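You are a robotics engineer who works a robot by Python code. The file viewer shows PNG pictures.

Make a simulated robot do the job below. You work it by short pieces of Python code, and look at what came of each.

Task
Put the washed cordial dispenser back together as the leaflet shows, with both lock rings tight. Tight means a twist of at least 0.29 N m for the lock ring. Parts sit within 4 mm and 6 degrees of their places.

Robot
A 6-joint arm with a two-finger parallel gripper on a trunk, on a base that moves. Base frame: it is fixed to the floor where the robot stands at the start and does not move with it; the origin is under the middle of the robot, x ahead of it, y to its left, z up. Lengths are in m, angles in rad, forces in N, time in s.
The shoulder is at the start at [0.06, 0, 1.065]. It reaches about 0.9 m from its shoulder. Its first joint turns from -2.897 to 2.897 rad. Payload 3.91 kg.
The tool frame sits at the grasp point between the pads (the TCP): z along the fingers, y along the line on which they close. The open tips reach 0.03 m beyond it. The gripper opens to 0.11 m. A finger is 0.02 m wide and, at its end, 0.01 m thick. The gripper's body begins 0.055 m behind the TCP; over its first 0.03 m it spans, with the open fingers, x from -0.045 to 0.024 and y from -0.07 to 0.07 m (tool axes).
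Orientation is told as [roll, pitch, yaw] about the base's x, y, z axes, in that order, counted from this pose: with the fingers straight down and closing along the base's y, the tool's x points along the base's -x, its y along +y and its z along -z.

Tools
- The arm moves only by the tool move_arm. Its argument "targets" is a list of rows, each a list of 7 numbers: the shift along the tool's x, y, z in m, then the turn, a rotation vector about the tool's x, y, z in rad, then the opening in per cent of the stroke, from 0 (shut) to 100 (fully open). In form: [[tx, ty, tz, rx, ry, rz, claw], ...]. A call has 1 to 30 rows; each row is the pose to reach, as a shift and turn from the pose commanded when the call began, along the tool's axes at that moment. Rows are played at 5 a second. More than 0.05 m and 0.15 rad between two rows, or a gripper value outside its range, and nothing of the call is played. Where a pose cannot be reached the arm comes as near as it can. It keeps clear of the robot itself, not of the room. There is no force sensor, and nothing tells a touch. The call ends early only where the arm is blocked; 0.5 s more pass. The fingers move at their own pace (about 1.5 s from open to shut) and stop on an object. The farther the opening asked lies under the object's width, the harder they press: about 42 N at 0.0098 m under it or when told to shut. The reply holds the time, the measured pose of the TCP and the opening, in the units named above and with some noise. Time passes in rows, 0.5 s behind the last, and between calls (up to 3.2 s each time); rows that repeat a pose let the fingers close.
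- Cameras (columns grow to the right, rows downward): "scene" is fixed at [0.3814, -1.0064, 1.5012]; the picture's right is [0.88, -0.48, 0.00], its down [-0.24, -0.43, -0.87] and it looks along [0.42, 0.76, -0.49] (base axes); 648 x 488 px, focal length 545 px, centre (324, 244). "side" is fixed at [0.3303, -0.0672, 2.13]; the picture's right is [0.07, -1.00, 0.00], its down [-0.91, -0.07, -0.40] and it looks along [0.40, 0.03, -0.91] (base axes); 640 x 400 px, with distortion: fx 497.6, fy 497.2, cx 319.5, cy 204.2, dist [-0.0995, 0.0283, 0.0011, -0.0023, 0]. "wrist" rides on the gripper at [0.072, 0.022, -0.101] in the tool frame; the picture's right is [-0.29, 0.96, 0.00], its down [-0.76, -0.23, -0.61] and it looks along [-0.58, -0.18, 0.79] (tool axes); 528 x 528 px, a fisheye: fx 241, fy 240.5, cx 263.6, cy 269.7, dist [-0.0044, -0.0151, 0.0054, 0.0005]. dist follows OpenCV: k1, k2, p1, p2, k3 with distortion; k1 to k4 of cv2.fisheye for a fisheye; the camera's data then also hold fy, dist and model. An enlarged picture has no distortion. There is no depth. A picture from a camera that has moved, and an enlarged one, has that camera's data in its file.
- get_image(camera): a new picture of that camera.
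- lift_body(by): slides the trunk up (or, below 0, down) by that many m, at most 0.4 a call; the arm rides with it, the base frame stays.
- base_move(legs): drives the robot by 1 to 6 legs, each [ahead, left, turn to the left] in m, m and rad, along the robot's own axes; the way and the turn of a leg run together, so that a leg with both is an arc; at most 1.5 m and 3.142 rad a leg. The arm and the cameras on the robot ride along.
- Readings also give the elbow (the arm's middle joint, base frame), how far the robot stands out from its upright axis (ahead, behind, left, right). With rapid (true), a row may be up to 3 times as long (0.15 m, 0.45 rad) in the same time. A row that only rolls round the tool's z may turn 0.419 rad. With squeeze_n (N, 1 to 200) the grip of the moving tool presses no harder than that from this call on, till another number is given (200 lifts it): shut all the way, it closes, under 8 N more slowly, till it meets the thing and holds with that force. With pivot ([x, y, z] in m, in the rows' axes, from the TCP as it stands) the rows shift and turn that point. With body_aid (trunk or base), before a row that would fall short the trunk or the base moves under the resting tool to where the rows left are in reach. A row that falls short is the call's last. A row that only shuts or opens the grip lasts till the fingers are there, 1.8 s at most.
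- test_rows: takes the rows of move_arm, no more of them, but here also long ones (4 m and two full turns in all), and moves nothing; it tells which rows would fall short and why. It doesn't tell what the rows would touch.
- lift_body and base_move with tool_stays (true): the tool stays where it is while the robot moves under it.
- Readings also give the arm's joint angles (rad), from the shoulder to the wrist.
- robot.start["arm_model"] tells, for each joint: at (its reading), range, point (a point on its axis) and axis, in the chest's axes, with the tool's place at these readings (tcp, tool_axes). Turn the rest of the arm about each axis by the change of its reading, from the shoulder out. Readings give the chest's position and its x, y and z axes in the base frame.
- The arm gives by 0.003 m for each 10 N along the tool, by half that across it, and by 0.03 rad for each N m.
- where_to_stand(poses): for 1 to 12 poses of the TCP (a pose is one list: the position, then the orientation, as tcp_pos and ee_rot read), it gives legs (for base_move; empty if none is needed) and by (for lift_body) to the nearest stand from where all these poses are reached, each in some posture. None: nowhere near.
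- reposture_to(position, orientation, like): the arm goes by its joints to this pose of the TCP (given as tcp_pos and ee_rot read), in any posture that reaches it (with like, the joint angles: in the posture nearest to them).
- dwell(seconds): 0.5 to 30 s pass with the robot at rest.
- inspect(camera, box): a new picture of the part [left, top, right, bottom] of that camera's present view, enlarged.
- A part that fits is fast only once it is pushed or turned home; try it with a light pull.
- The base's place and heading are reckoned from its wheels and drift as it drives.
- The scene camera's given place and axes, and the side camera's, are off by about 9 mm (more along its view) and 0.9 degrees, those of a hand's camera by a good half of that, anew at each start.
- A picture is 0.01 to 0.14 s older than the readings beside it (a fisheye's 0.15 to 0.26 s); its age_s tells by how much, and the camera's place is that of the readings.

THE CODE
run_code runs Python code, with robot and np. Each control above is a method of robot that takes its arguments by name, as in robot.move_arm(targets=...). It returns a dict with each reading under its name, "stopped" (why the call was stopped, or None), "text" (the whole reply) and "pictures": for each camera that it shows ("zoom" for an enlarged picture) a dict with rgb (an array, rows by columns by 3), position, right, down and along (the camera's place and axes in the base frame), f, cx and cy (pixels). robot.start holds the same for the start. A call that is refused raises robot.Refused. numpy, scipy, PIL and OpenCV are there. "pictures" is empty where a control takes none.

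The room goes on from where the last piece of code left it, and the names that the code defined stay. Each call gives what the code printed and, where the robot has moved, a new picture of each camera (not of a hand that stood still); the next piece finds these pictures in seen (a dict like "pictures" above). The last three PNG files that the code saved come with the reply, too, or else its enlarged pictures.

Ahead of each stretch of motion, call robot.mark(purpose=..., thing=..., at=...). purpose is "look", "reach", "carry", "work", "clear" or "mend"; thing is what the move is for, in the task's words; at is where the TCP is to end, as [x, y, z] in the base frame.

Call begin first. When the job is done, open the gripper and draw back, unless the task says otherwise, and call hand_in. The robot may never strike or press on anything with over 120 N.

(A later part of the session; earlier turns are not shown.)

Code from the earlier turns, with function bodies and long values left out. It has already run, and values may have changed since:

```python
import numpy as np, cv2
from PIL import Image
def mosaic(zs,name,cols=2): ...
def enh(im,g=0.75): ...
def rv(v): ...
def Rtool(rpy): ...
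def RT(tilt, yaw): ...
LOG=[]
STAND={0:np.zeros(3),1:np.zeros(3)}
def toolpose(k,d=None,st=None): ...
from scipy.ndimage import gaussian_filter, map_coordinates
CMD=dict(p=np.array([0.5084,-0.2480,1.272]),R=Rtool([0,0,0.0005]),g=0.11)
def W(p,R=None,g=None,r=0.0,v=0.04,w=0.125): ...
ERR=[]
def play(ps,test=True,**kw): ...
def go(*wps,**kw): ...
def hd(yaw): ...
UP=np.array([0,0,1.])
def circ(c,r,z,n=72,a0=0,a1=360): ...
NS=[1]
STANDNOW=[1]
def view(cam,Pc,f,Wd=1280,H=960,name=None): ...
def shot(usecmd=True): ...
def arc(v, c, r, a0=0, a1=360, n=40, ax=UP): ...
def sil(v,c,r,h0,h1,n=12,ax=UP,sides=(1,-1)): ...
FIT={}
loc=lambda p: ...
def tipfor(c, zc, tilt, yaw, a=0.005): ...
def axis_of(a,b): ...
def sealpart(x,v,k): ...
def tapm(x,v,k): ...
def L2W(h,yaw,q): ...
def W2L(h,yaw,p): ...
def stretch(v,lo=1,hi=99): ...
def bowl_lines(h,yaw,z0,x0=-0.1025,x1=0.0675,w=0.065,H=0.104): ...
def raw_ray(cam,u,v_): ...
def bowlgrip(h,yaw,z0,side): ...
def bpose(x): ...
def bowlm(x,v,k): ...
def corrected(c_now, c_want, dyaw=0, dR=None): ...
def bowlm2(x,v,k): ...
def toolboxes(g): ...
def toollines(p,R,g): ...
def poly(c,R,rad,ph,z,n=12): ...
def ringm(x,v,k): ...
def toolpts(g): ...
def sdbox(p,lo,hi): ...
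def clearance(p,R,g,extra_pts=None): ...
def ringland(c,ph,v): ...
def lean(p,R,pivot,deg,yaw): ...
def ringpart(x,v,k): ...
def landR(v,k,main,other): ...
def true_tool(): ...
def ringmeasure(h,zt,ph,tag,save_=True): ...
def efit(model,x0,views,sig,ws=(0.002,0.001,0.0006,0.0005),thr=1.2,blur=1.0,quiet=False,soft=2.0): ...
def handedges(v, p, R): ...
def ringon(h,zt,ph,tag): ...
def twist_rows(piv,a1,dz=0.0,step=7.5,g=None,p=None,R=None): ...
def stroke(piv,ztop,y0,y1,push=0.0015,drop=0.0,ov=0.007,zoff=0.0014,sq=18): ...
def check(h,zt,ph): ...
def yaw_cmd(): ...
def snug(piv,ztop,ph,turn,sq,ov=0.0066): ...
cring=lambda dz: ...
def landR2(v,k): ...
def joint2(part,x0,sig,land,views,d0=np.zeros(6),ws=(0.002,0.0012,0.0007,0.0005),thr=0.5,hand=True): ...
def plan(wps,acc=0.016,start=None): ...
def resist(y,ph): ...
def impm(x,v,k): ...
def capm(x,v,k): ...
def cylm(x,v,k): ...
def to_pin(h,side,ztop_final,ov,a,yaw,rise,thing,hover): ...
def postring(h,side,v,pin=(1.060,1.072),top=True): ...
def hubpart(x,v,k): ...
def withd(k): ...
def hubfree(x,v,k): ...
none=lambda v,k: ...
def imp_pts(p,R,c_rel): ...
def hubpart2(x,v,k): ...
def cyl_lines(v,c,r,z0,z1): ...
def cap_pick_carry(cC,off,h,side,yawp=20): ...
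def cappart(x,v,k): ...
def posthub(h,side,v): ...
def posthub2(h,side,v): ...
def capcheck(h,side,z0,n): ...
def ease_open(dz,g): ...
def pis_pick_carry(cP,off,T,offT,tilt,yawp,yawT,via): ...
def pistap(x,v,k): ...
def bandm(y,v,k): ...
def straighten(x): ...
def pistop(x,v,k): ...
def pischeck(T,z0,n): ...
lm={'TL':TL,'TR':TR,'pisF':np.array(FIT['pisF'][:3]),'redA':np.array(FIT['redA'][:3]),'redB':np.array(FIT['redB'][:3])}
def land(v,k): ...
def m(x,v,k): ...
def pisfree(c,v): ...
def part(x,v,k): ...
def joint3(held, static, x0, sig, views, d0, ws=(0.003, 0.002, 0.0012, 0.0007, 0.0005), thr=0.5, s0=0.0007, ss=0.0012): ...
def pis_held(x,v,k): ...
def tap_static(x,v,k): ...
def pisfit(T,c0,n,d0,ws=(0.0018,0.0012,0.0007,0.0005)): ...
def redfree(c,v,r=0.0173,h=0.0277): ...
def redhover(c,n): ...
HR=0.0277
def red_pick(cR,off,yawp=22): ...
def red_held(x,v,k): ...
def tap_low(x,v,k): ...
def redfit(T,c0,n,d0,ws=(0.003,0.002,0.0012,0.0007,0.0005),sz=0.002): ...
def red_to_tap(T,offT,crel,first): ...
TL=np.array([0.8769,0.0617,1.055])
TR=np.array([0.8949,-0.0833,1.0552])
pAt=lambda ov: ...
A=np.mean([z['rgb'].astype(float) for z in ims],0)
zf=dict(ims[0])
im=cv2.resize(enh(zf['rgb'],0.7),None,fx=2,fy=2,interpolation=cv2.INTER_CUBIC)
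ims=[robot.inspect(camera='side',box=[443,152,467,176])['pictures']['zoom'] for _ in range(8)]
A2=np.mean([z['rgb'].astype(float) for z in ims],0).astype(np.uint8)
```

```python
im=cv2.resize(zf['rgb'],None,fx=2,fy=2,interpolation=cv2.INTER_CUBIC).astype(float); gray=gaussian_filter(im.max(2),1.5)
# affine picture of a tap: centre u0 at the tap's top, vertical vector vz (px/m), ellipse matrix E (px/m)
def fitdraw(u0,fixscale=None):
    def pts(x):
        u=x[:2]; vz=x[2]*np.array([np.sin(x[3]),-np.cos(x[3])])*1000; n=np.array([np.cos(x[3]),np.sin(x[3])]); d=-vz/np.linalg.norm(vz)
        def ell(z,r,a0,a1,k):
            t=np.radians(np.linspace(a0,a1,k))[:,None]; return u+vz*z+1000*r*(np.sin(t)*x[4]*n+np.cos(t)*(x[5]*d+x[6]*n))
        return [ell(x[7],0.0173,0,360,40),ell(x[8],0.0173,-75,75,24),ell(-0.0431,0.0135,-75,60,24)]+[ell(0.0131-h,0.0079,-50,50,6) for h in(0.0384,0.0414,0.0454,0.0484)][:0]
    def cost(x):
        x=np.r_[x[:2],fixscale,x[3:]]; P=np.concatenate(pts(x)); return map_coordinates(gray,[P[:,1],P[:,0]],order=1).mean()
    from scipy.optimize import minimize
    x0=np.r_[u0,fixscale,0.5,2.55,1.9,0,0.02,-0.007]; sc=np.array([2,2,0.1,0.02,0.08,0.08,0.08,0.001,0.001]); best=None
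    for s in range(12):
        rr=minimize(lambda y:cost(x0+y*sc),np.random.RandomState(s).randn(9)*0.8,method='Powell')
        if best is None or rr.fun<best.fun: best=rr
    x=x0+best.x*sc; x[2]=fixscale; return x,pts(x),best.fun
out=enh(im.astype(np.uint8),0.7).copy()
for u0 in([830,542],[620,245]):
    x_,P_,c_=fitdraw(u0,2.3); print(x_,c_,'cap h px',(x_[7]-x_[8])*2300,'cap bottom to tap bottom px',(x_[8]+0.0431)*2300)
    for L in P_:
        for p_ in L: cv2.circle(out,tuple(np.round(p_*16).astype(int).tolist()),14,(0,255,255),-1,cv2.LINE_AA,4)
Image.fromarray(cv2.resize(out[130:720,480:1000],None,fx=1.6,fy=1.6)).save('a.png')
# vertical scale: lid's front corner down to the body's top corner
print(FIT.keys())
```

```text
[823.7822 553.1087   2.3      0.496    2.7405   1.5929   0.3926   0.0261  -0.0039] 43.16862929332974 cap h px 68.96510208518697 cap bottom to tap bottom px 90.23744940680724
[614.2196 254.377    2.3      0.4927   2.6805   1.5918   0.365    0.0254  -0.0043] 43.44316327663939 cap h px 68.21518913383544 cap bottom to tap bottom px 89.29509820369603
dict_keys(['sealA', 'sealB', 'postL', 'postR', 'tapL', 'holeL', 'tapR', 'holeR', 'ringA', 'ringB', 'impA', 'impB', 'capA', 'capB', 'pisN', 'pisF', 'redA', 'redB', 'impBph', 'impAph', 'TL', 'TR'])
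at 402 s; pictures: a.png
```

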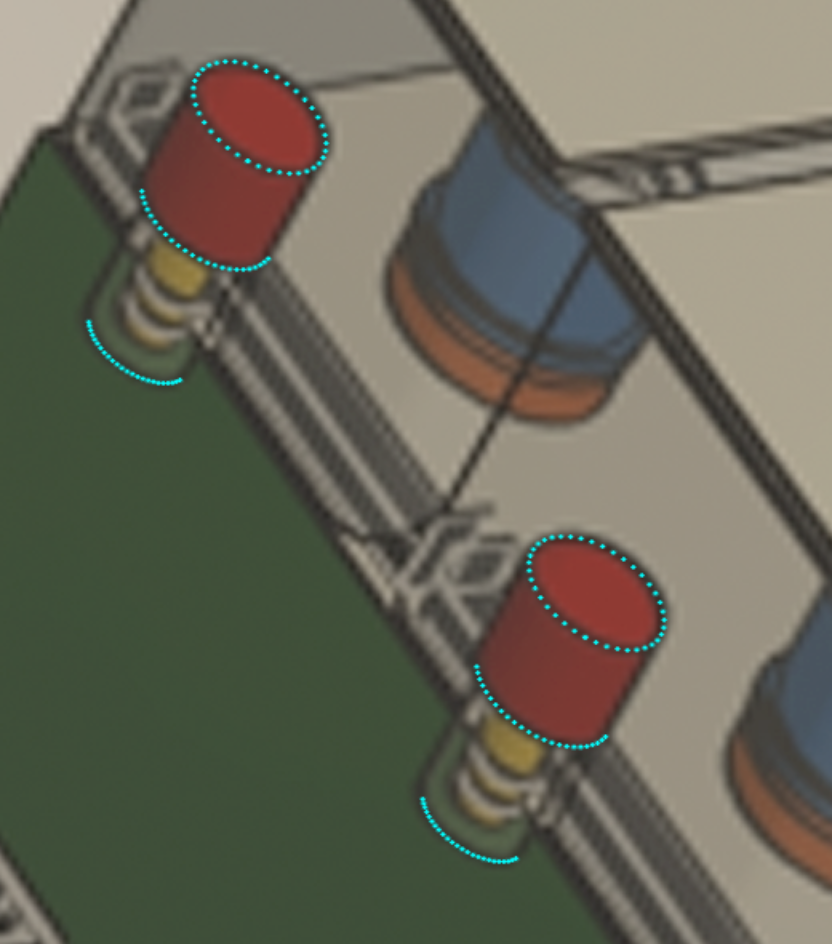

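```python
robot.mark(purpose='work',thing='red cap',at=pAt(0.0062).tolist())
go(W(pAt(0.0062),v=0.005)); shot()
x2=redfit(TL,np.r_[TL[:2],1.0750],94,[0.0015,0.0006,-0.002],ws=(0.002,0.0012,0.0007,0.0005))
```

```text
n 4 t 402.5 tcp [0.8731, 0.0584, 1.0955] err mm [ 0.9 -0.5 -3.4] mrad [ 2.  2. -1.] open 0.0336 q [ 0.2   1.01  0.67  0.04  1.3  -0.31] chest z 1.1466
  w94 n 62 / 62 med|e| mm 0.03
  s94 n 75 / 76 med|e| mm 0.08
  hand n 23 / 28 med|e| mm 0.07
 tool error mrad,mm [ 0.04  0.74 -0.04  1.7   0.78 -2.71] stale mm 0.1 true-cmd [ 1.    2.41 -4.46]
[ 0.8768  0.0615  1.0747 -0.005  -0.0081  0.8769  0.0616  1.055 ] bottom-tap mm [ 0.0152  0.1132 -7.9525] in hand [-0.0003 -0.0001  0.02  ]
at 403 s; pictures: scene, wrist, side, a.png, b.png
```

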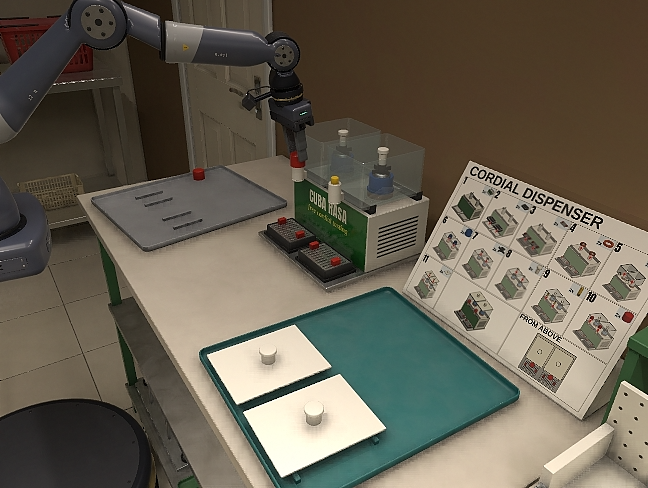

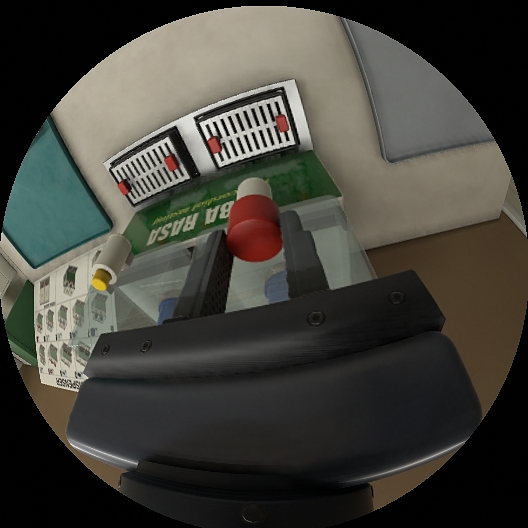

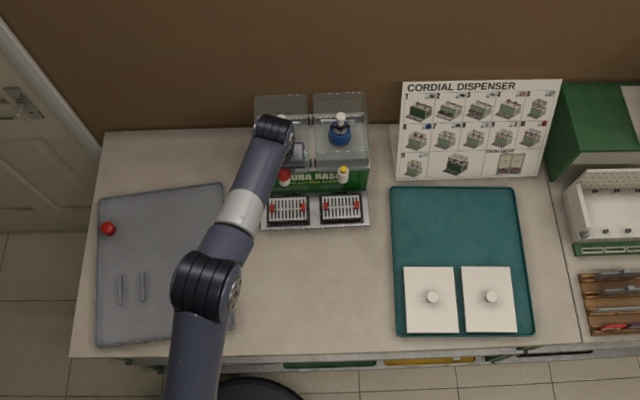

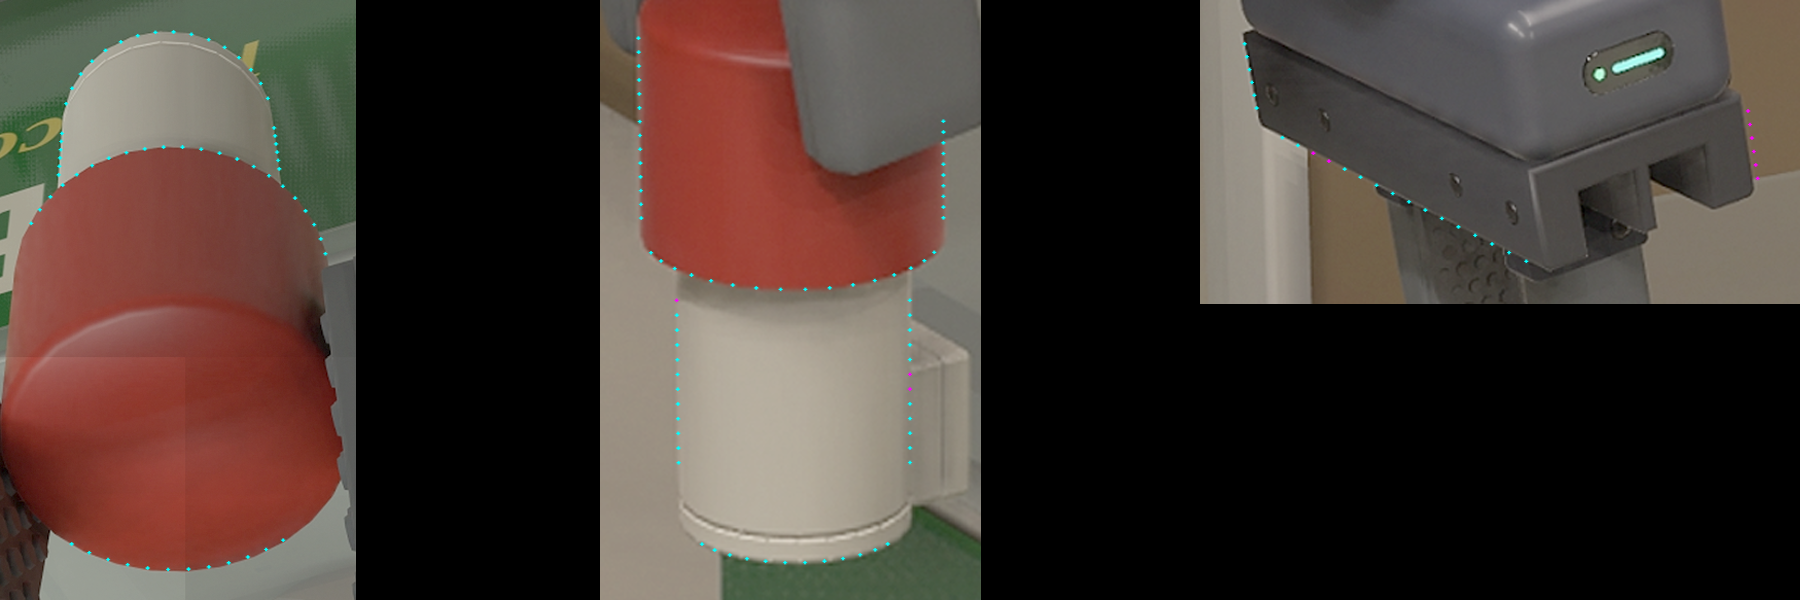

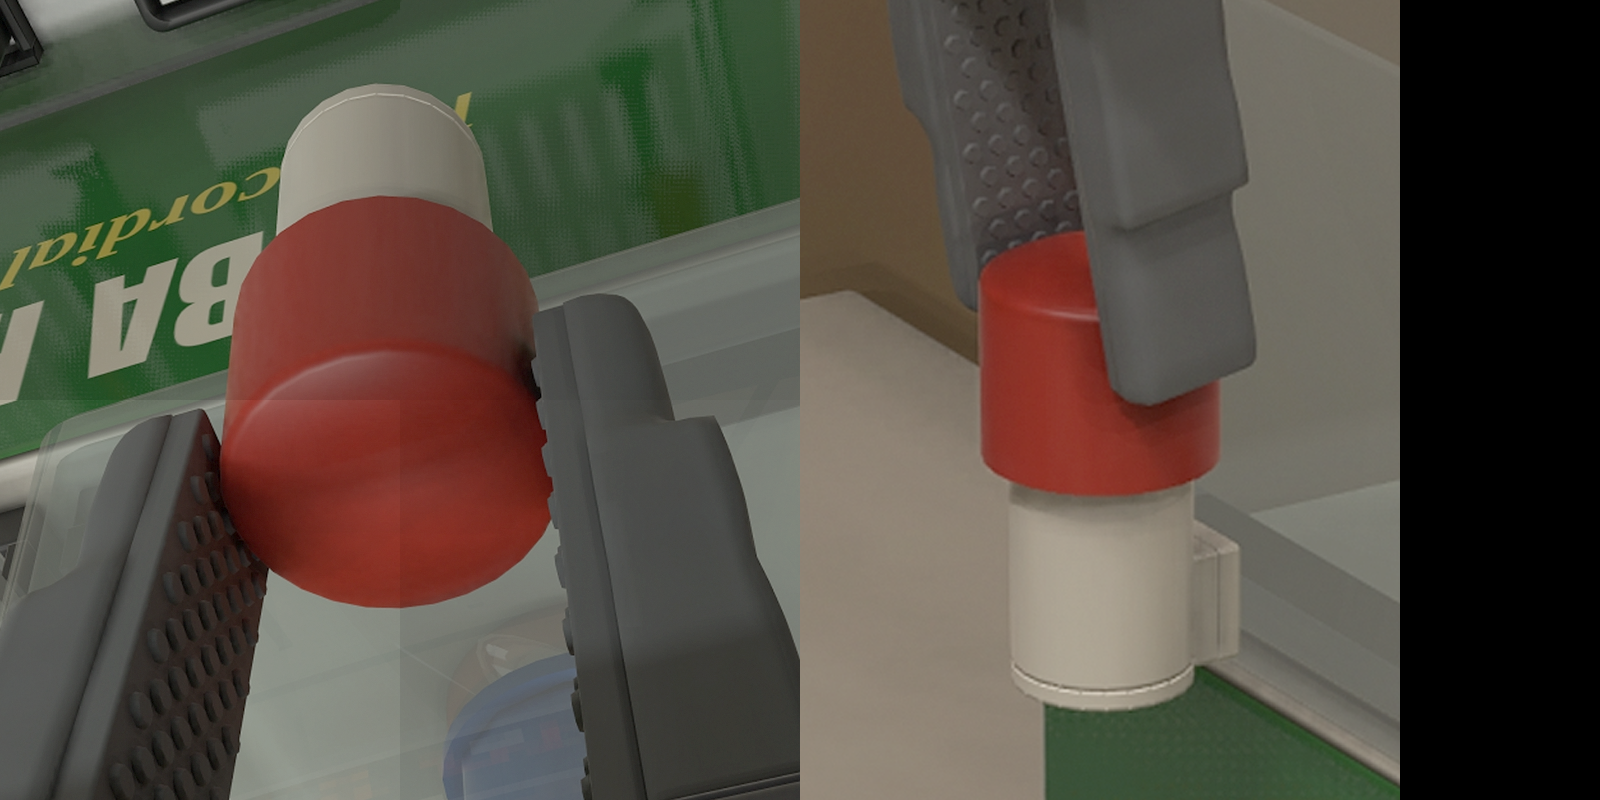

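```python
cR=lm['redA'].copy(); offP=np.array([-0.002,0.0033,-0.0027])
pG,RG=tipfor(cR,cR[2]-0.0115,10,22,0.001); pG=pG-offP
robot.mark(purpose='clear',thing='red cap',at=(CMD['p']+[-0.04,0.05,0.04]).tolist())
play([(CMD['p']-0.0012*UP,CMD['R'],0),(CMD['p']-0.0012*UP,CMD['R'],0.05)],test=False)
p0=CMD['p'].copy()
ps=plan([W(p0+0.028*UP-0.003*hd(6),v=0.02,r=0.015),W([0.80,0.17,1.115],RT(10,11),g=0.05,r=0.06),W(pG+0.10*UP-0.012*hd(70),RG,r=0.07),W(pG+0.034*UP,RG,v=0.025),W(pG+0.024*UP,RG,v=0.008)])
print(min(clearance(p,R,g) for p,R,g in ps), len(ps))
play(ps[:5])
robot.mark(purpose='reach',thing='red cap',at=pG.tolist())
play(ps[5:])
shot(); x=redhover(cR,95)
view('scene',TL,3270*2.6,600,800,'s95L'); xr=efit(lambda x,v,k:np.concatenate([redfree(x[:3],v)[:32],tap_low(np.r_[0,0,0,0,0,x[3:]],v,k)]),np.r_[TL[:2],1.0746,TL],['s95L'],[0.0005,0.0005,0.001,0.0002,0.0002,0.0002]); print(xr,(xr[2]-HR-xr[5])*1000)
```

```text
n 2 t 403.5 tcp [0.8722, 0.0589, 1.0969] err mm [-0.  -0.  -0.8] mrad [ 2.  2. -1.] open 0.0496 q [ 0.2   1.01  0.66  0.04  1.31 -0.31] chest z 1.1466
(0.0127, 0) 20
n 5 t 404.9 tcp [0.8079, 0.161, 1.1128] err mm [-2.2 -0.5 -1. ] mrad [-2.  2. -0.] open 0.0496 q [ 0.04  0.77  1.06  0.04  1.15 -0.24] chest z 1.1466
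n 15 t 408.0 tcp [0.7655, 0.5425, 0.9254] err mm [-0.5 -0.4 -1.4] mrad [-5. -1.  1.] open 0.0496 q [-0.61  1.2   0.84 -0.05  0.93  0.25] chest z 1.1469
  w95 n 44 / 44 med|e| mm 0.05
  s95 n 32 / 32 med|e| mm 0.06
  hand n 22 / 28 med|e| mm 0.18
 tool error mrad,mm [ 0.23  0.39 -0.14  0.19  1.05 -1.86] stale mm 1.4 true-cmd [-0.92  2.97 -2.33]
[0.7677 0.5481 0.8803] [-0.214   0.2469  0.0337]
  s95L n 63 / 68 med|e| mm 0.05
[0.8769 0.0617 1.0745 0.8769 0.0617 1.055 ] -8.13030257472347
at 408 s; pictures: scene, wrist, side, a.png, b.png
```

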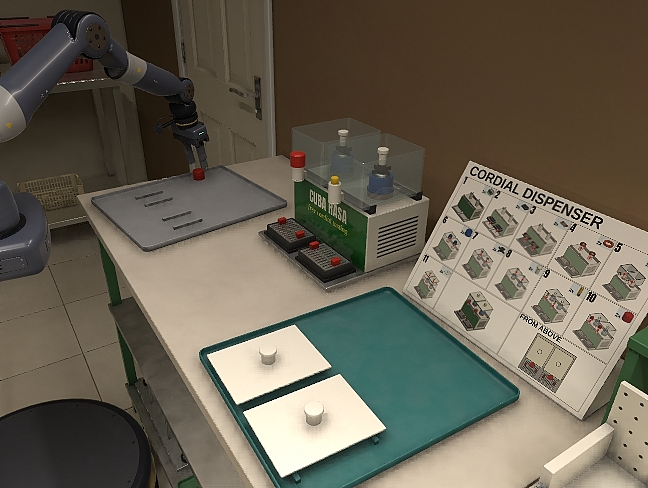

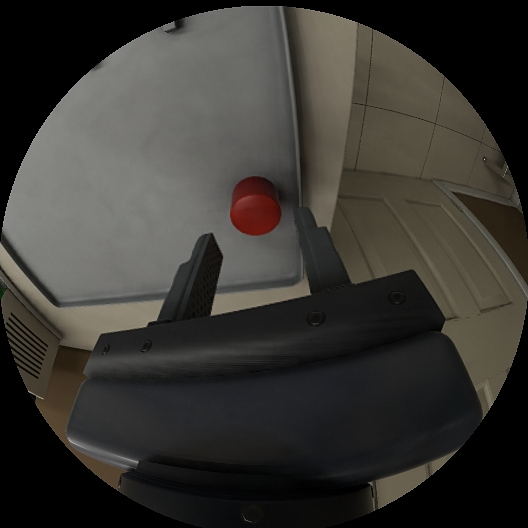

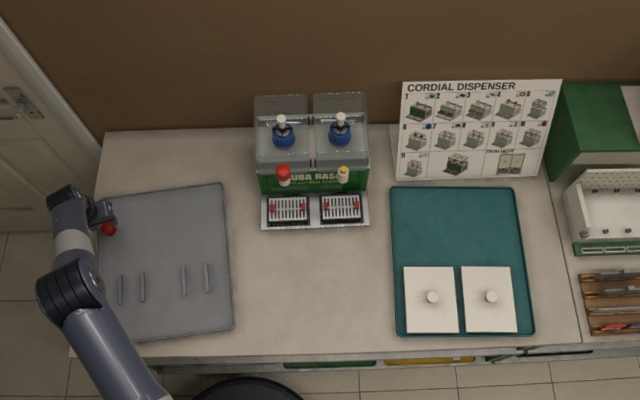

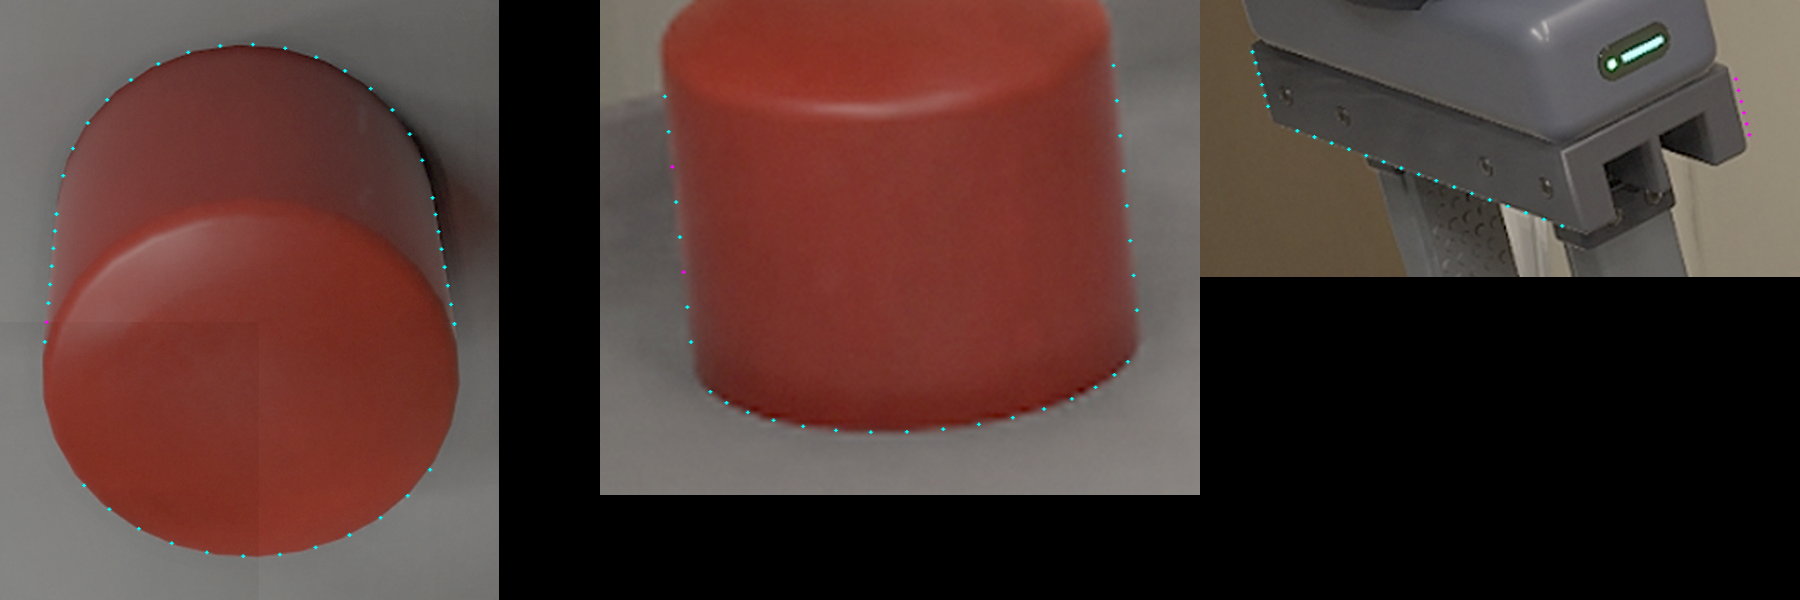

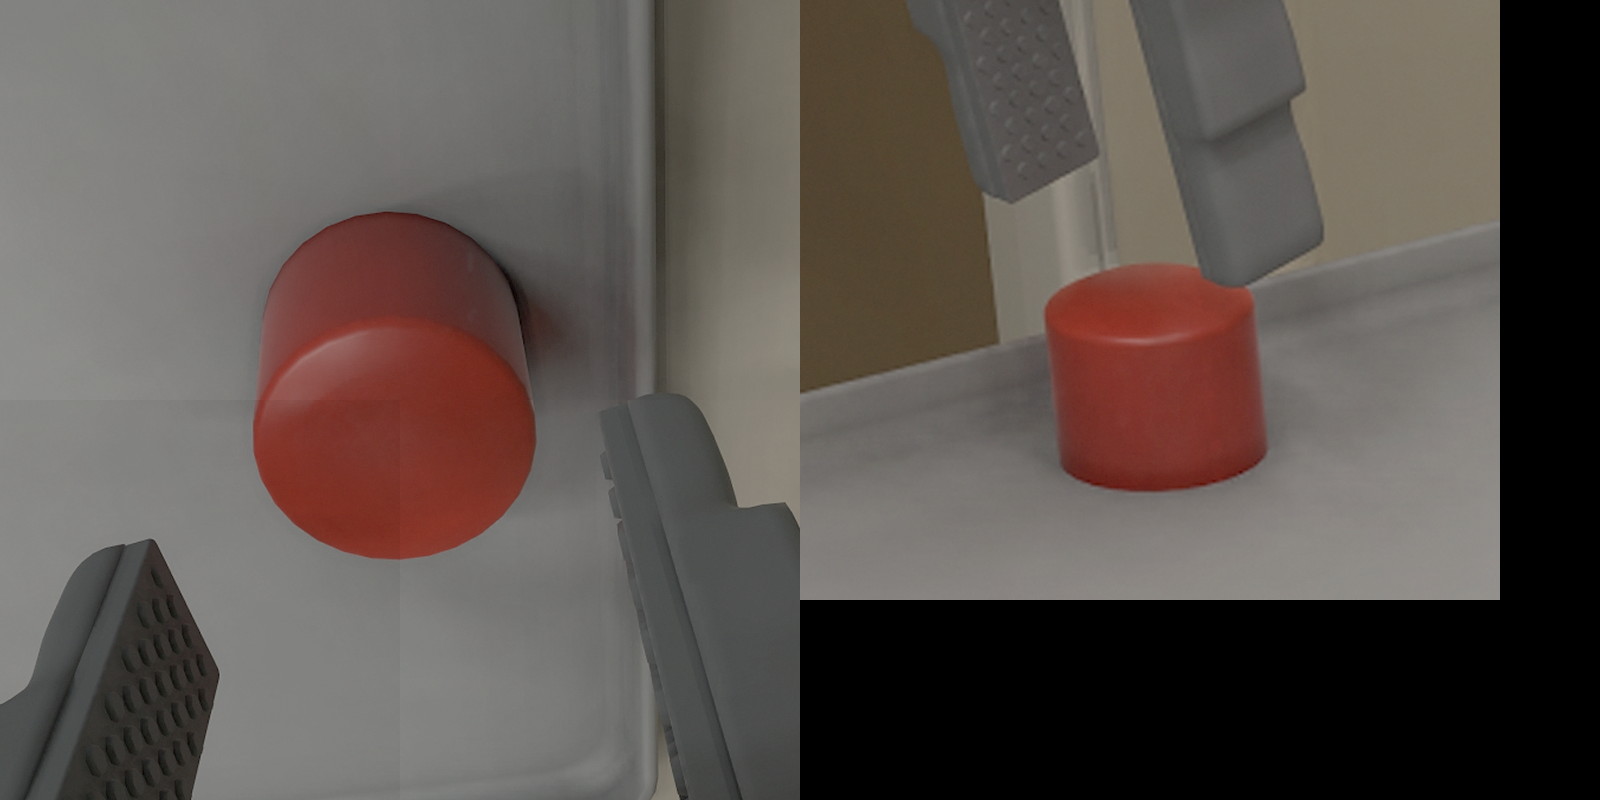

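```python
crel=red_pick(x.copy(),true_tool()[0]-CMD['p'])
p0=CMD['p'].copy()
pH,RD=tipfor(TR,TR[2]-0.008+HR-0.0115,10,6,0.001)
robot.mark(purpose='carry',thing='red cap',at=pH.tolist())
go(W(p0+0.03*UP,v=0.02,r=0.005),W([0.765,0.44,1.07],r=0.08),W([0.765,0.30,1.135],RT(10,14)))
leg=-0.265*hd(95.7)+0.006*hd(5.7); leg=rv([0,0,-0.002])@leg; print(leg)
before=LOG[-1]
r=robot.base_move(legs=[[float(leg[0]),float(leg[1]),0.0]]); LOG.append({k:v for k,v in r.items() if k!='pictures'}); print(r['text'])
print(np.array(r['chest position'])-before['chest position'],np.array(r['tcp_pos'])-before['tcp_pos'])
CMD['p']=np.array(r['tcp_pos']); CMD['R']=Rtool(r['ee_rot']); STAND[3]=np.zeros(3); STANDNOW[0]=3
shot()
```

```text
n 4 t 409.1 tcp [0.7638, 0.5437, 0.9012] err mm [-0.9  0.2 -1.3] mrad [-5. -1.  1.] open 0.0496 q [-0.61  1.24  0.84 -0.05  0.9   0.26] chest z 1.1469
n 1 t 409.9 tcp [0.7645, 0.5443, 0.9012] err mm [-0.2  0.8 -1.3] mrad [-5. -0.  1.] open 0.0336 q [-0.61  1.24  0.83 -0.05  0.9   0.25] chest z 1.1469
n 13 t 412.8 tcp [0.7651, 0.2998, 1.1331] err mm [ 0.1 -0.2 -1.9] mrad [-0.  1.  1.] open 0.0336 q [-0.22  0.66  1.18  0.    1.13 -0.03] chest z 1.1462
[ 0.0318 -0.2632  0.    ]
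time_s: 414.8
tcp_pos: [0.7935, 0.0376, 1.1335]
ee_rot: [0.0, -0.172, 0.24]
opening: 0.0336
joint angles: [-0.222, 0.66, 0.0, 1.175, 0.005, 1.134, -0.028]
elbow: [0.4475, -0.0393, 1.4525]
trunk travel left (down, up): [-0.587, 0.003]
robot x, y, heading: [0.1919, -0.0816, -0.007]
stands out: [0.636, 0.296, 0.296, 0.296]
chest position: [0.1951, -0.0818, 1.1457]
chest axes: [[1.0, -0.0054, -0.0009], [0.0054, 1.0, -0.0011], [0.0009, 0.0011, 1.0]]
[ 0.0289 -0.2605 -0.0005] [ 0.0284 -0.2622  0.0004]
at 415 s; pictures: scene, wrist, side
```

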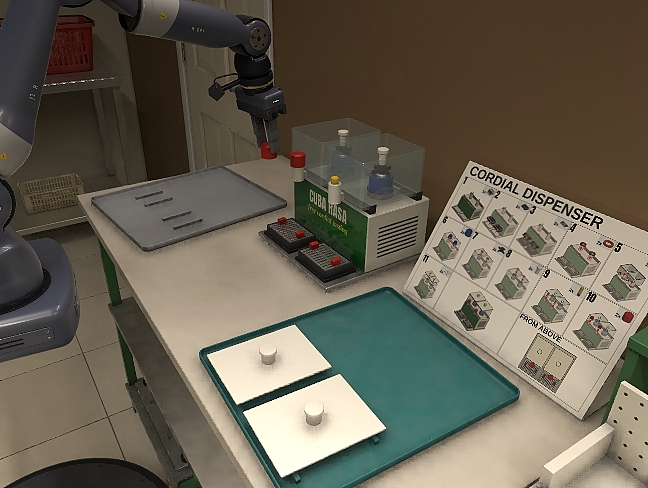

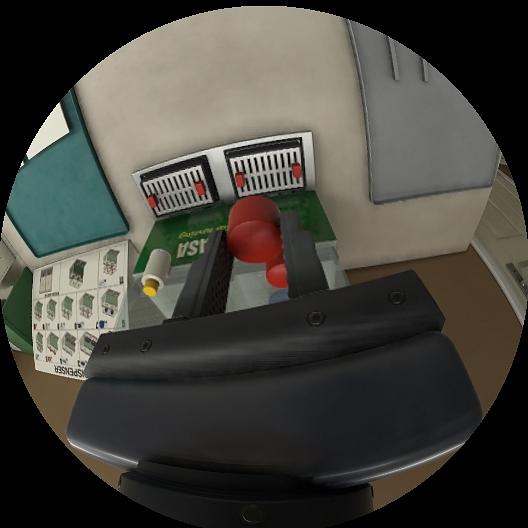

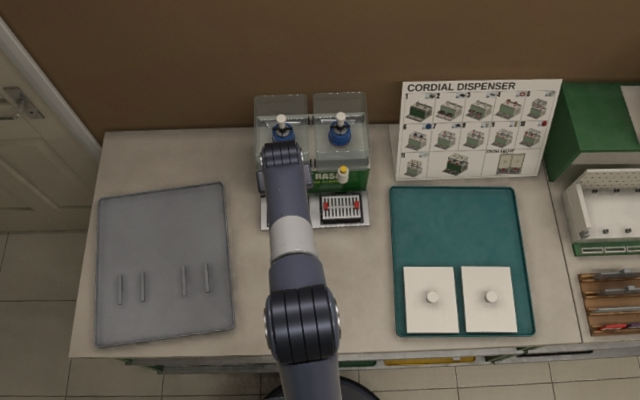

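```python
tp,tR=toolpose(NS[0]); c0=tp+tR@crel
view('wrist',TR-0.015*UP,1700,600,600,'w96T'); view('wrist',c0-0.012*UP,1200,700,700,'w96'); view('scene',c0-0.012*UP,3270*2.6,600,600,'s96')
def held(x,v,k): return np.zeros((0,2,3)) if k=='w96T' else red_held(x,v,k)
def stat(x,v,k):
    c=TR
    return np.concatenate([sil(v,c,0.0134,-0.035,-0.004,10),arc(v,c,0.0134,-60,60,10),arc(v,c+0.0124*UP,0.0076,120,240,10),arc(v,c-0.0425*UP,0.0134,-70,70,12)]) if k=='w96T' else np.zeros((0,2,3))
x=joint3(held,stat,np.r_[c0,0,0],[0.004,0.004,0.003,0.01,0.01],['w96T','w96','s96'],np.r_[0,0,0,0,0,-0.001],ws=(0.005,0.003,0.002,0.001,0.0006),s0=0,ss=0.0002)
print(x,'in hand',true_tool()[1].T@(x[:3]-true_tool()[0]),crel); mosaic(efit.ims,'a.png',2)
```

```text
w96T n 52 / 52 med|e| mm 0.18
  w96 n 34 / 34 med|e| mm 0.13
  s96 n 39 / 40 med|e| mm 0.08
  hand n 22 / 28 med|e| mm 0.08
 tool error mrad,mm [-0.76 -0.7   1.01  1.57  0.73 -0.14] stale mm 0.3 true-cmd [ 1.8   0.55 -0.26]
[ 0.7992  0.0392  1.1145 -0.0034 -0.009 ] in hand [-0.0008  0.0001  0.0192] [-0.0007 -0.      0.0202]
at 415 s; pictures: a.png
```

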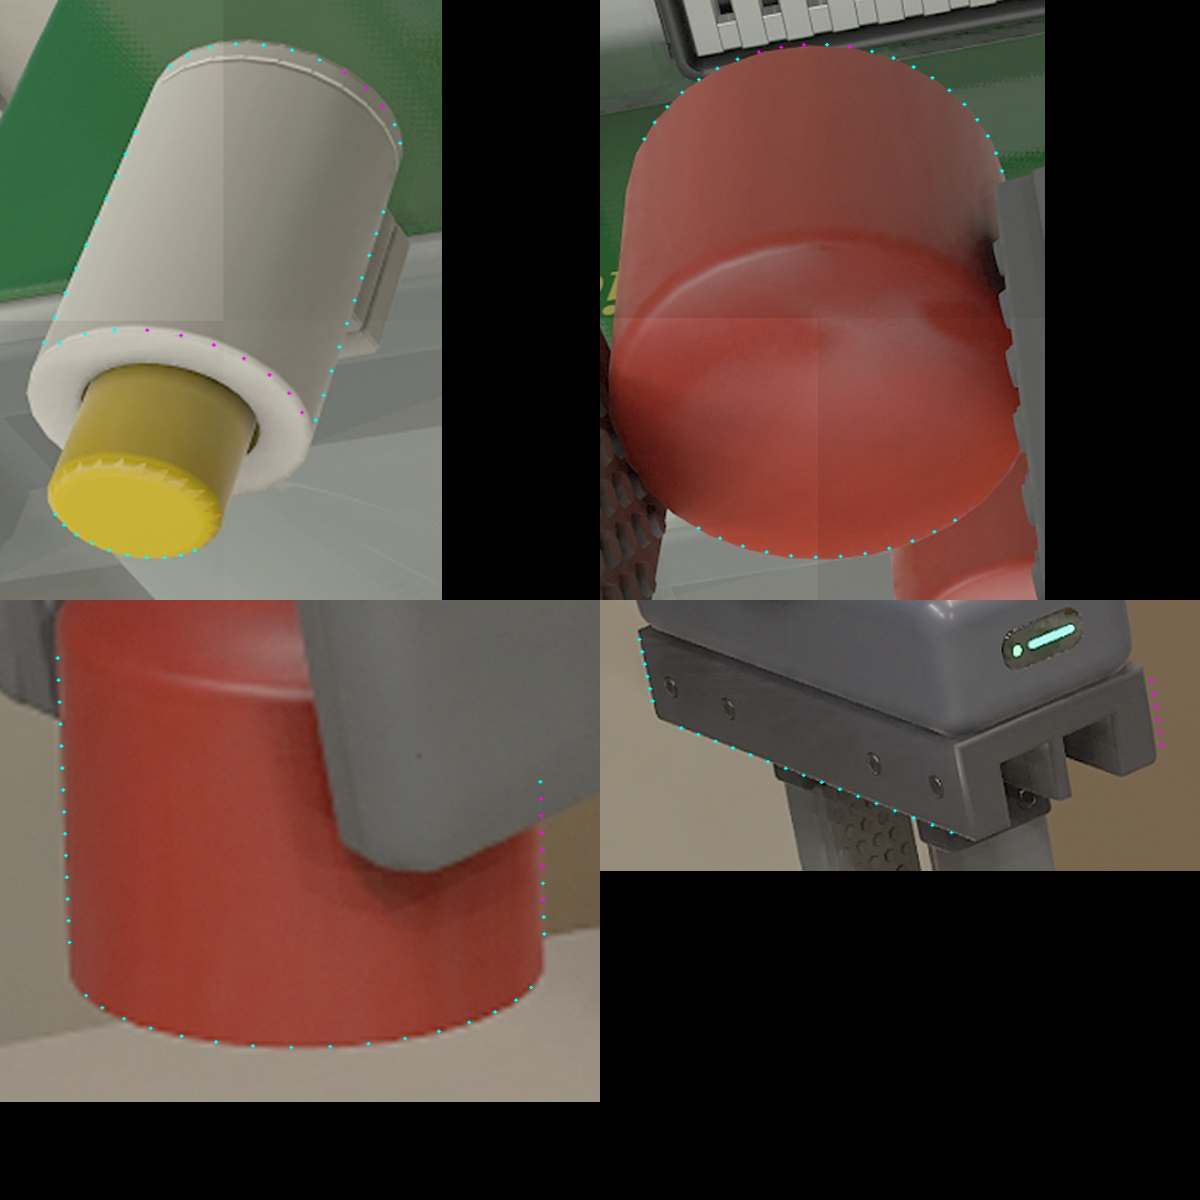

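```python
STAND[3]=np.array([0.0015,0.0005,0.]); offT=np.array([0.002,0.0006,-0.0012]); crel=np.array([-0.0007,0,0.0198])
pH,RD=tipfor(TR,TR[2]+0.006+HR-0.0115,10,6,0.001); pH-=offT; zc=pH[2]+0.024
ps=plan([W([*(pH-0.05*hd(-20))[:2],zc],RT(10,8),r=0.04),W([*(pH-0.002*hd(6))[:2],zc],RD,r=0.012,v=0.03),W(pH+0.008*UP,RD,v=0.012),W(pH,RD,v=0.005)])
def pts(p,R): c=p+R@crel+offT; return circ(c,0.0173,c[2]-HR,24)
cl=min(clearance(p,R,0.035,pts(p,R)) for p,R,g in ps); print(cl,len(ps)); assert cl[0]>0.003
print(min(np.linalg.norm((p+R@crel)[:2]-TL[:2]) for p,R,g in ps))
for p,R,g in ps:
    c=p+R@crel-HR*UP+offT; dd=np.linalg.norm(c[:2]-TR[:2]); assert dd>0.045 or c[2]>1.073 or dd<0.002,c
play(ps); shot()
x=redfit(TR,CMD['p']+offT+CMD['R']@crel,97,[0.0005,0.0,-0.001])
```

```text
(0.0051, -1) 10
0.08187276832883199
n 10 t 417.0 tcp [0.8888, -0.0863, 1.1094] err mm [ 0.1 -2.  -0.5] mrad [-0.  2.  4.] open 0.0336 q [ 0.01  0.92  0.8   0.02  1.25 -0.13] chest z 1.1467
  w97 n 62 / 62 med|e| mm 0.05
  s97 n 75 / 76 med|e| mm 0.07
  hand n 22 / 28 med|e| mm 0.10
 tool error mrad,mm [ 0.16  0.84 -0.11  1.09  2.31 -0.74] stale mm 1.1 true-cmd [ 2.69  2.02 -0.72]
[ 0.8955 -0.082   1.0903 -0.0074 -0.0184  0.8948 -0.0834  1.0553] bottom-tap mm [0.8685 1.9315 7.2326] in hand [-0.0008 -0.0001  0.0193]
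at 417 s; pictures: scene, wrist, side, a.png, b.png
```

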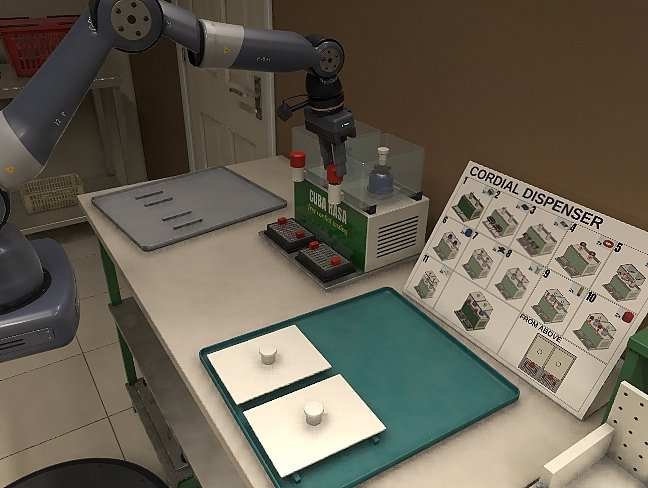

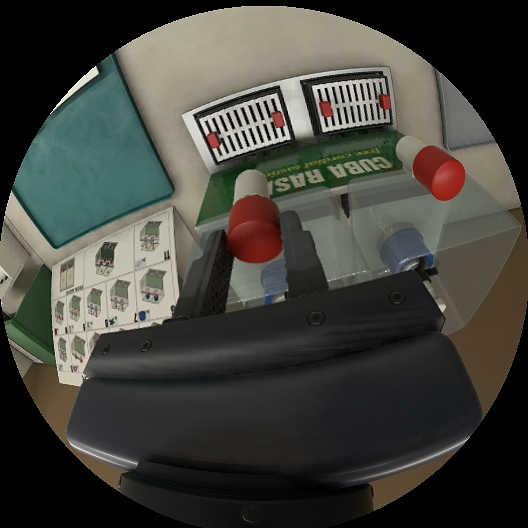

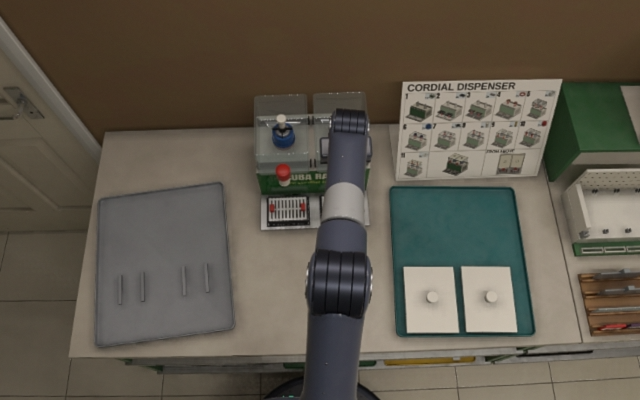

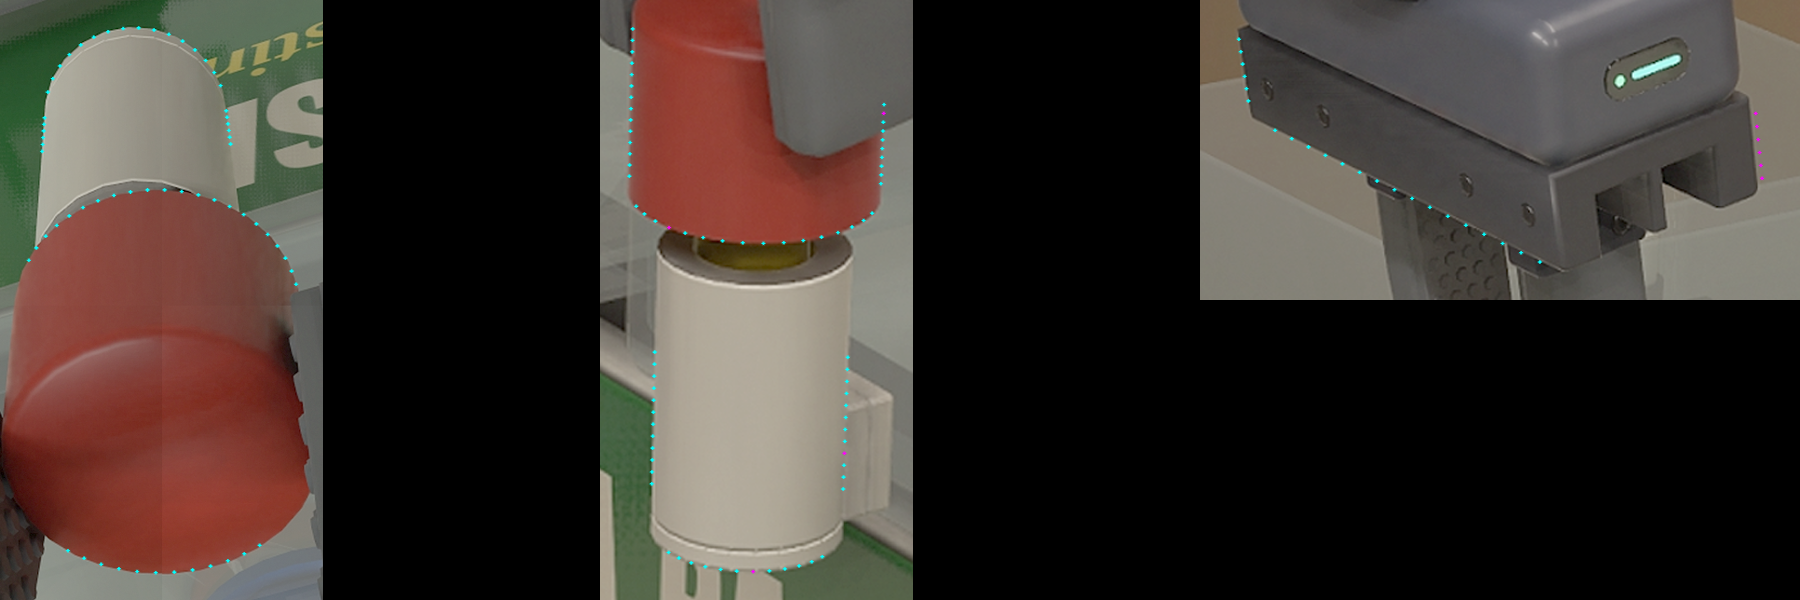

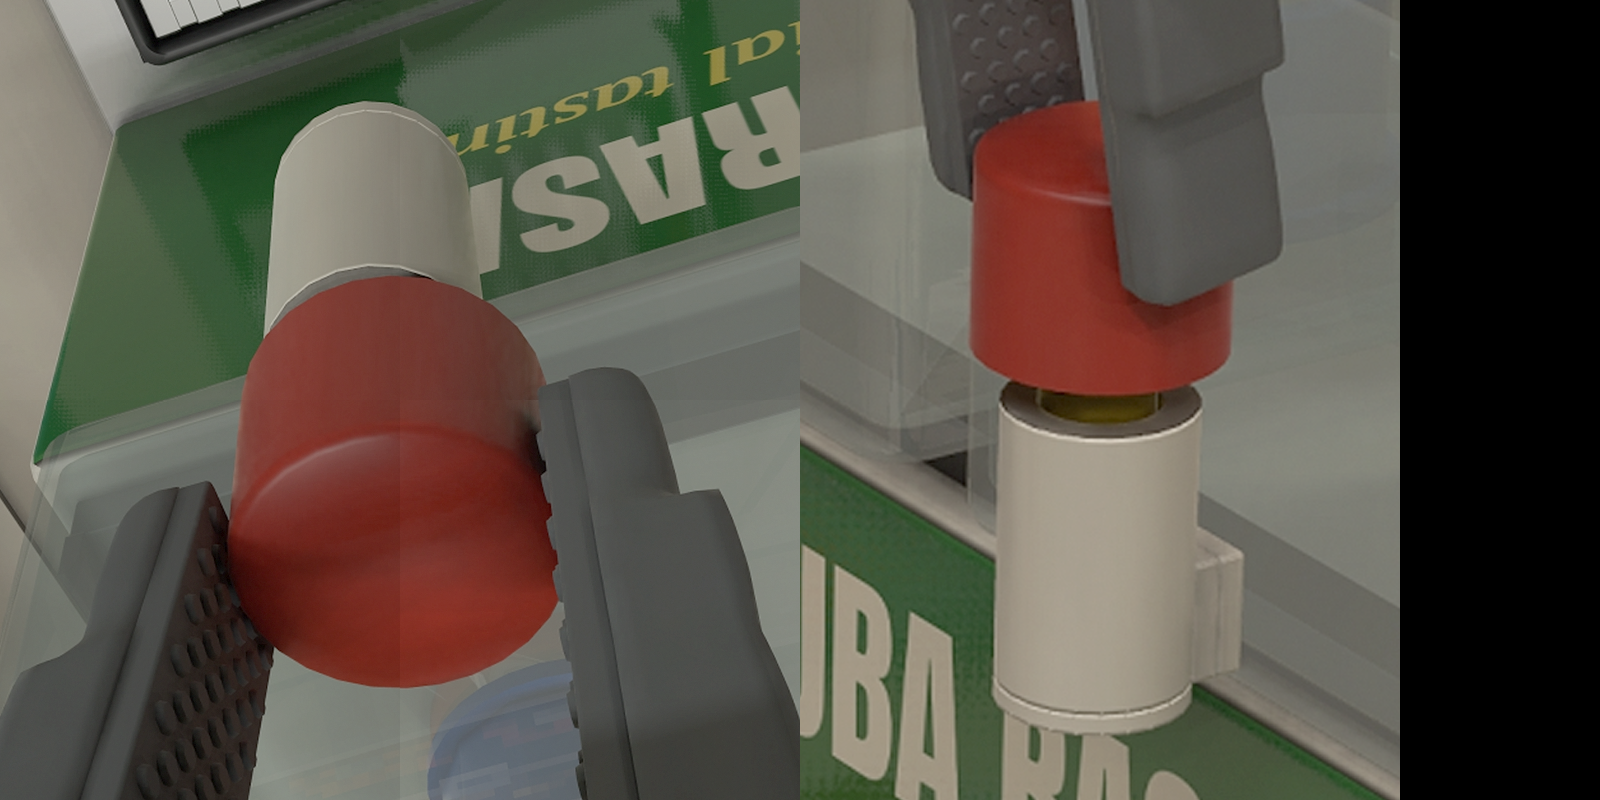

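```python
b=x[:3]-HR*axis_of(x[3],x[4]); b[0]-=0.0002; b[1]-=0.0001
p1,R1=corrected(b,np.r_[x[5:7],b[2]-0.003],0,straighten([0,0,0,-0.002,-0.010])); zb=b[2]-0.003
pAt=lambda ov: p1-(zb-(TR[2]-ov))*UP
robot.mark(purpose='work',thing='red cap',at=pAt(0.0082).tolist())
go(W(p1,R1,v=0.003),W(pAt(0.005),v=0.003))
if ERR[-1][2]<2.2: go(W(pAt(0.0165)+0.0003*hd(6),v=0.003))
shot()
x2=redfit(TR,np.r_[TR[:2],1.0748],98,[0.001,0.001,0.003])
```

```text
n 6 t 418.3 tcp [0.8884, -0.088, 1.102] err mm [ 0.3 -2.3  4.5] mrad [-2. -6.  5.] open 0.0336 q [ 0.    0.92  0.82  0.01  1.22 -0.12] chest z 1.1468
  w98 n 51 / 62 med|e| mm 0.08
  s98 n 73 / 76 med|e| mm 0.09
  hand n 22 / 28 med|e| mm 0.05
 tool error mrad,mm [ 0.42  0.41 -0.18  1.59  2.28  2.75] stale mm -0.5 true-cmd [3.39 2.01 4.52]
[ 0.8971 -0.0814  1.0759  0.0017  0.0007  0.895  -0.0834  1.0554] bottom-tap mm [ 2.082   1.9925 -7.1692] in hand [-0.0011  0.002   0.0267]
at 418 s; pictures: scene, wrist, side, a.png, b.png
```

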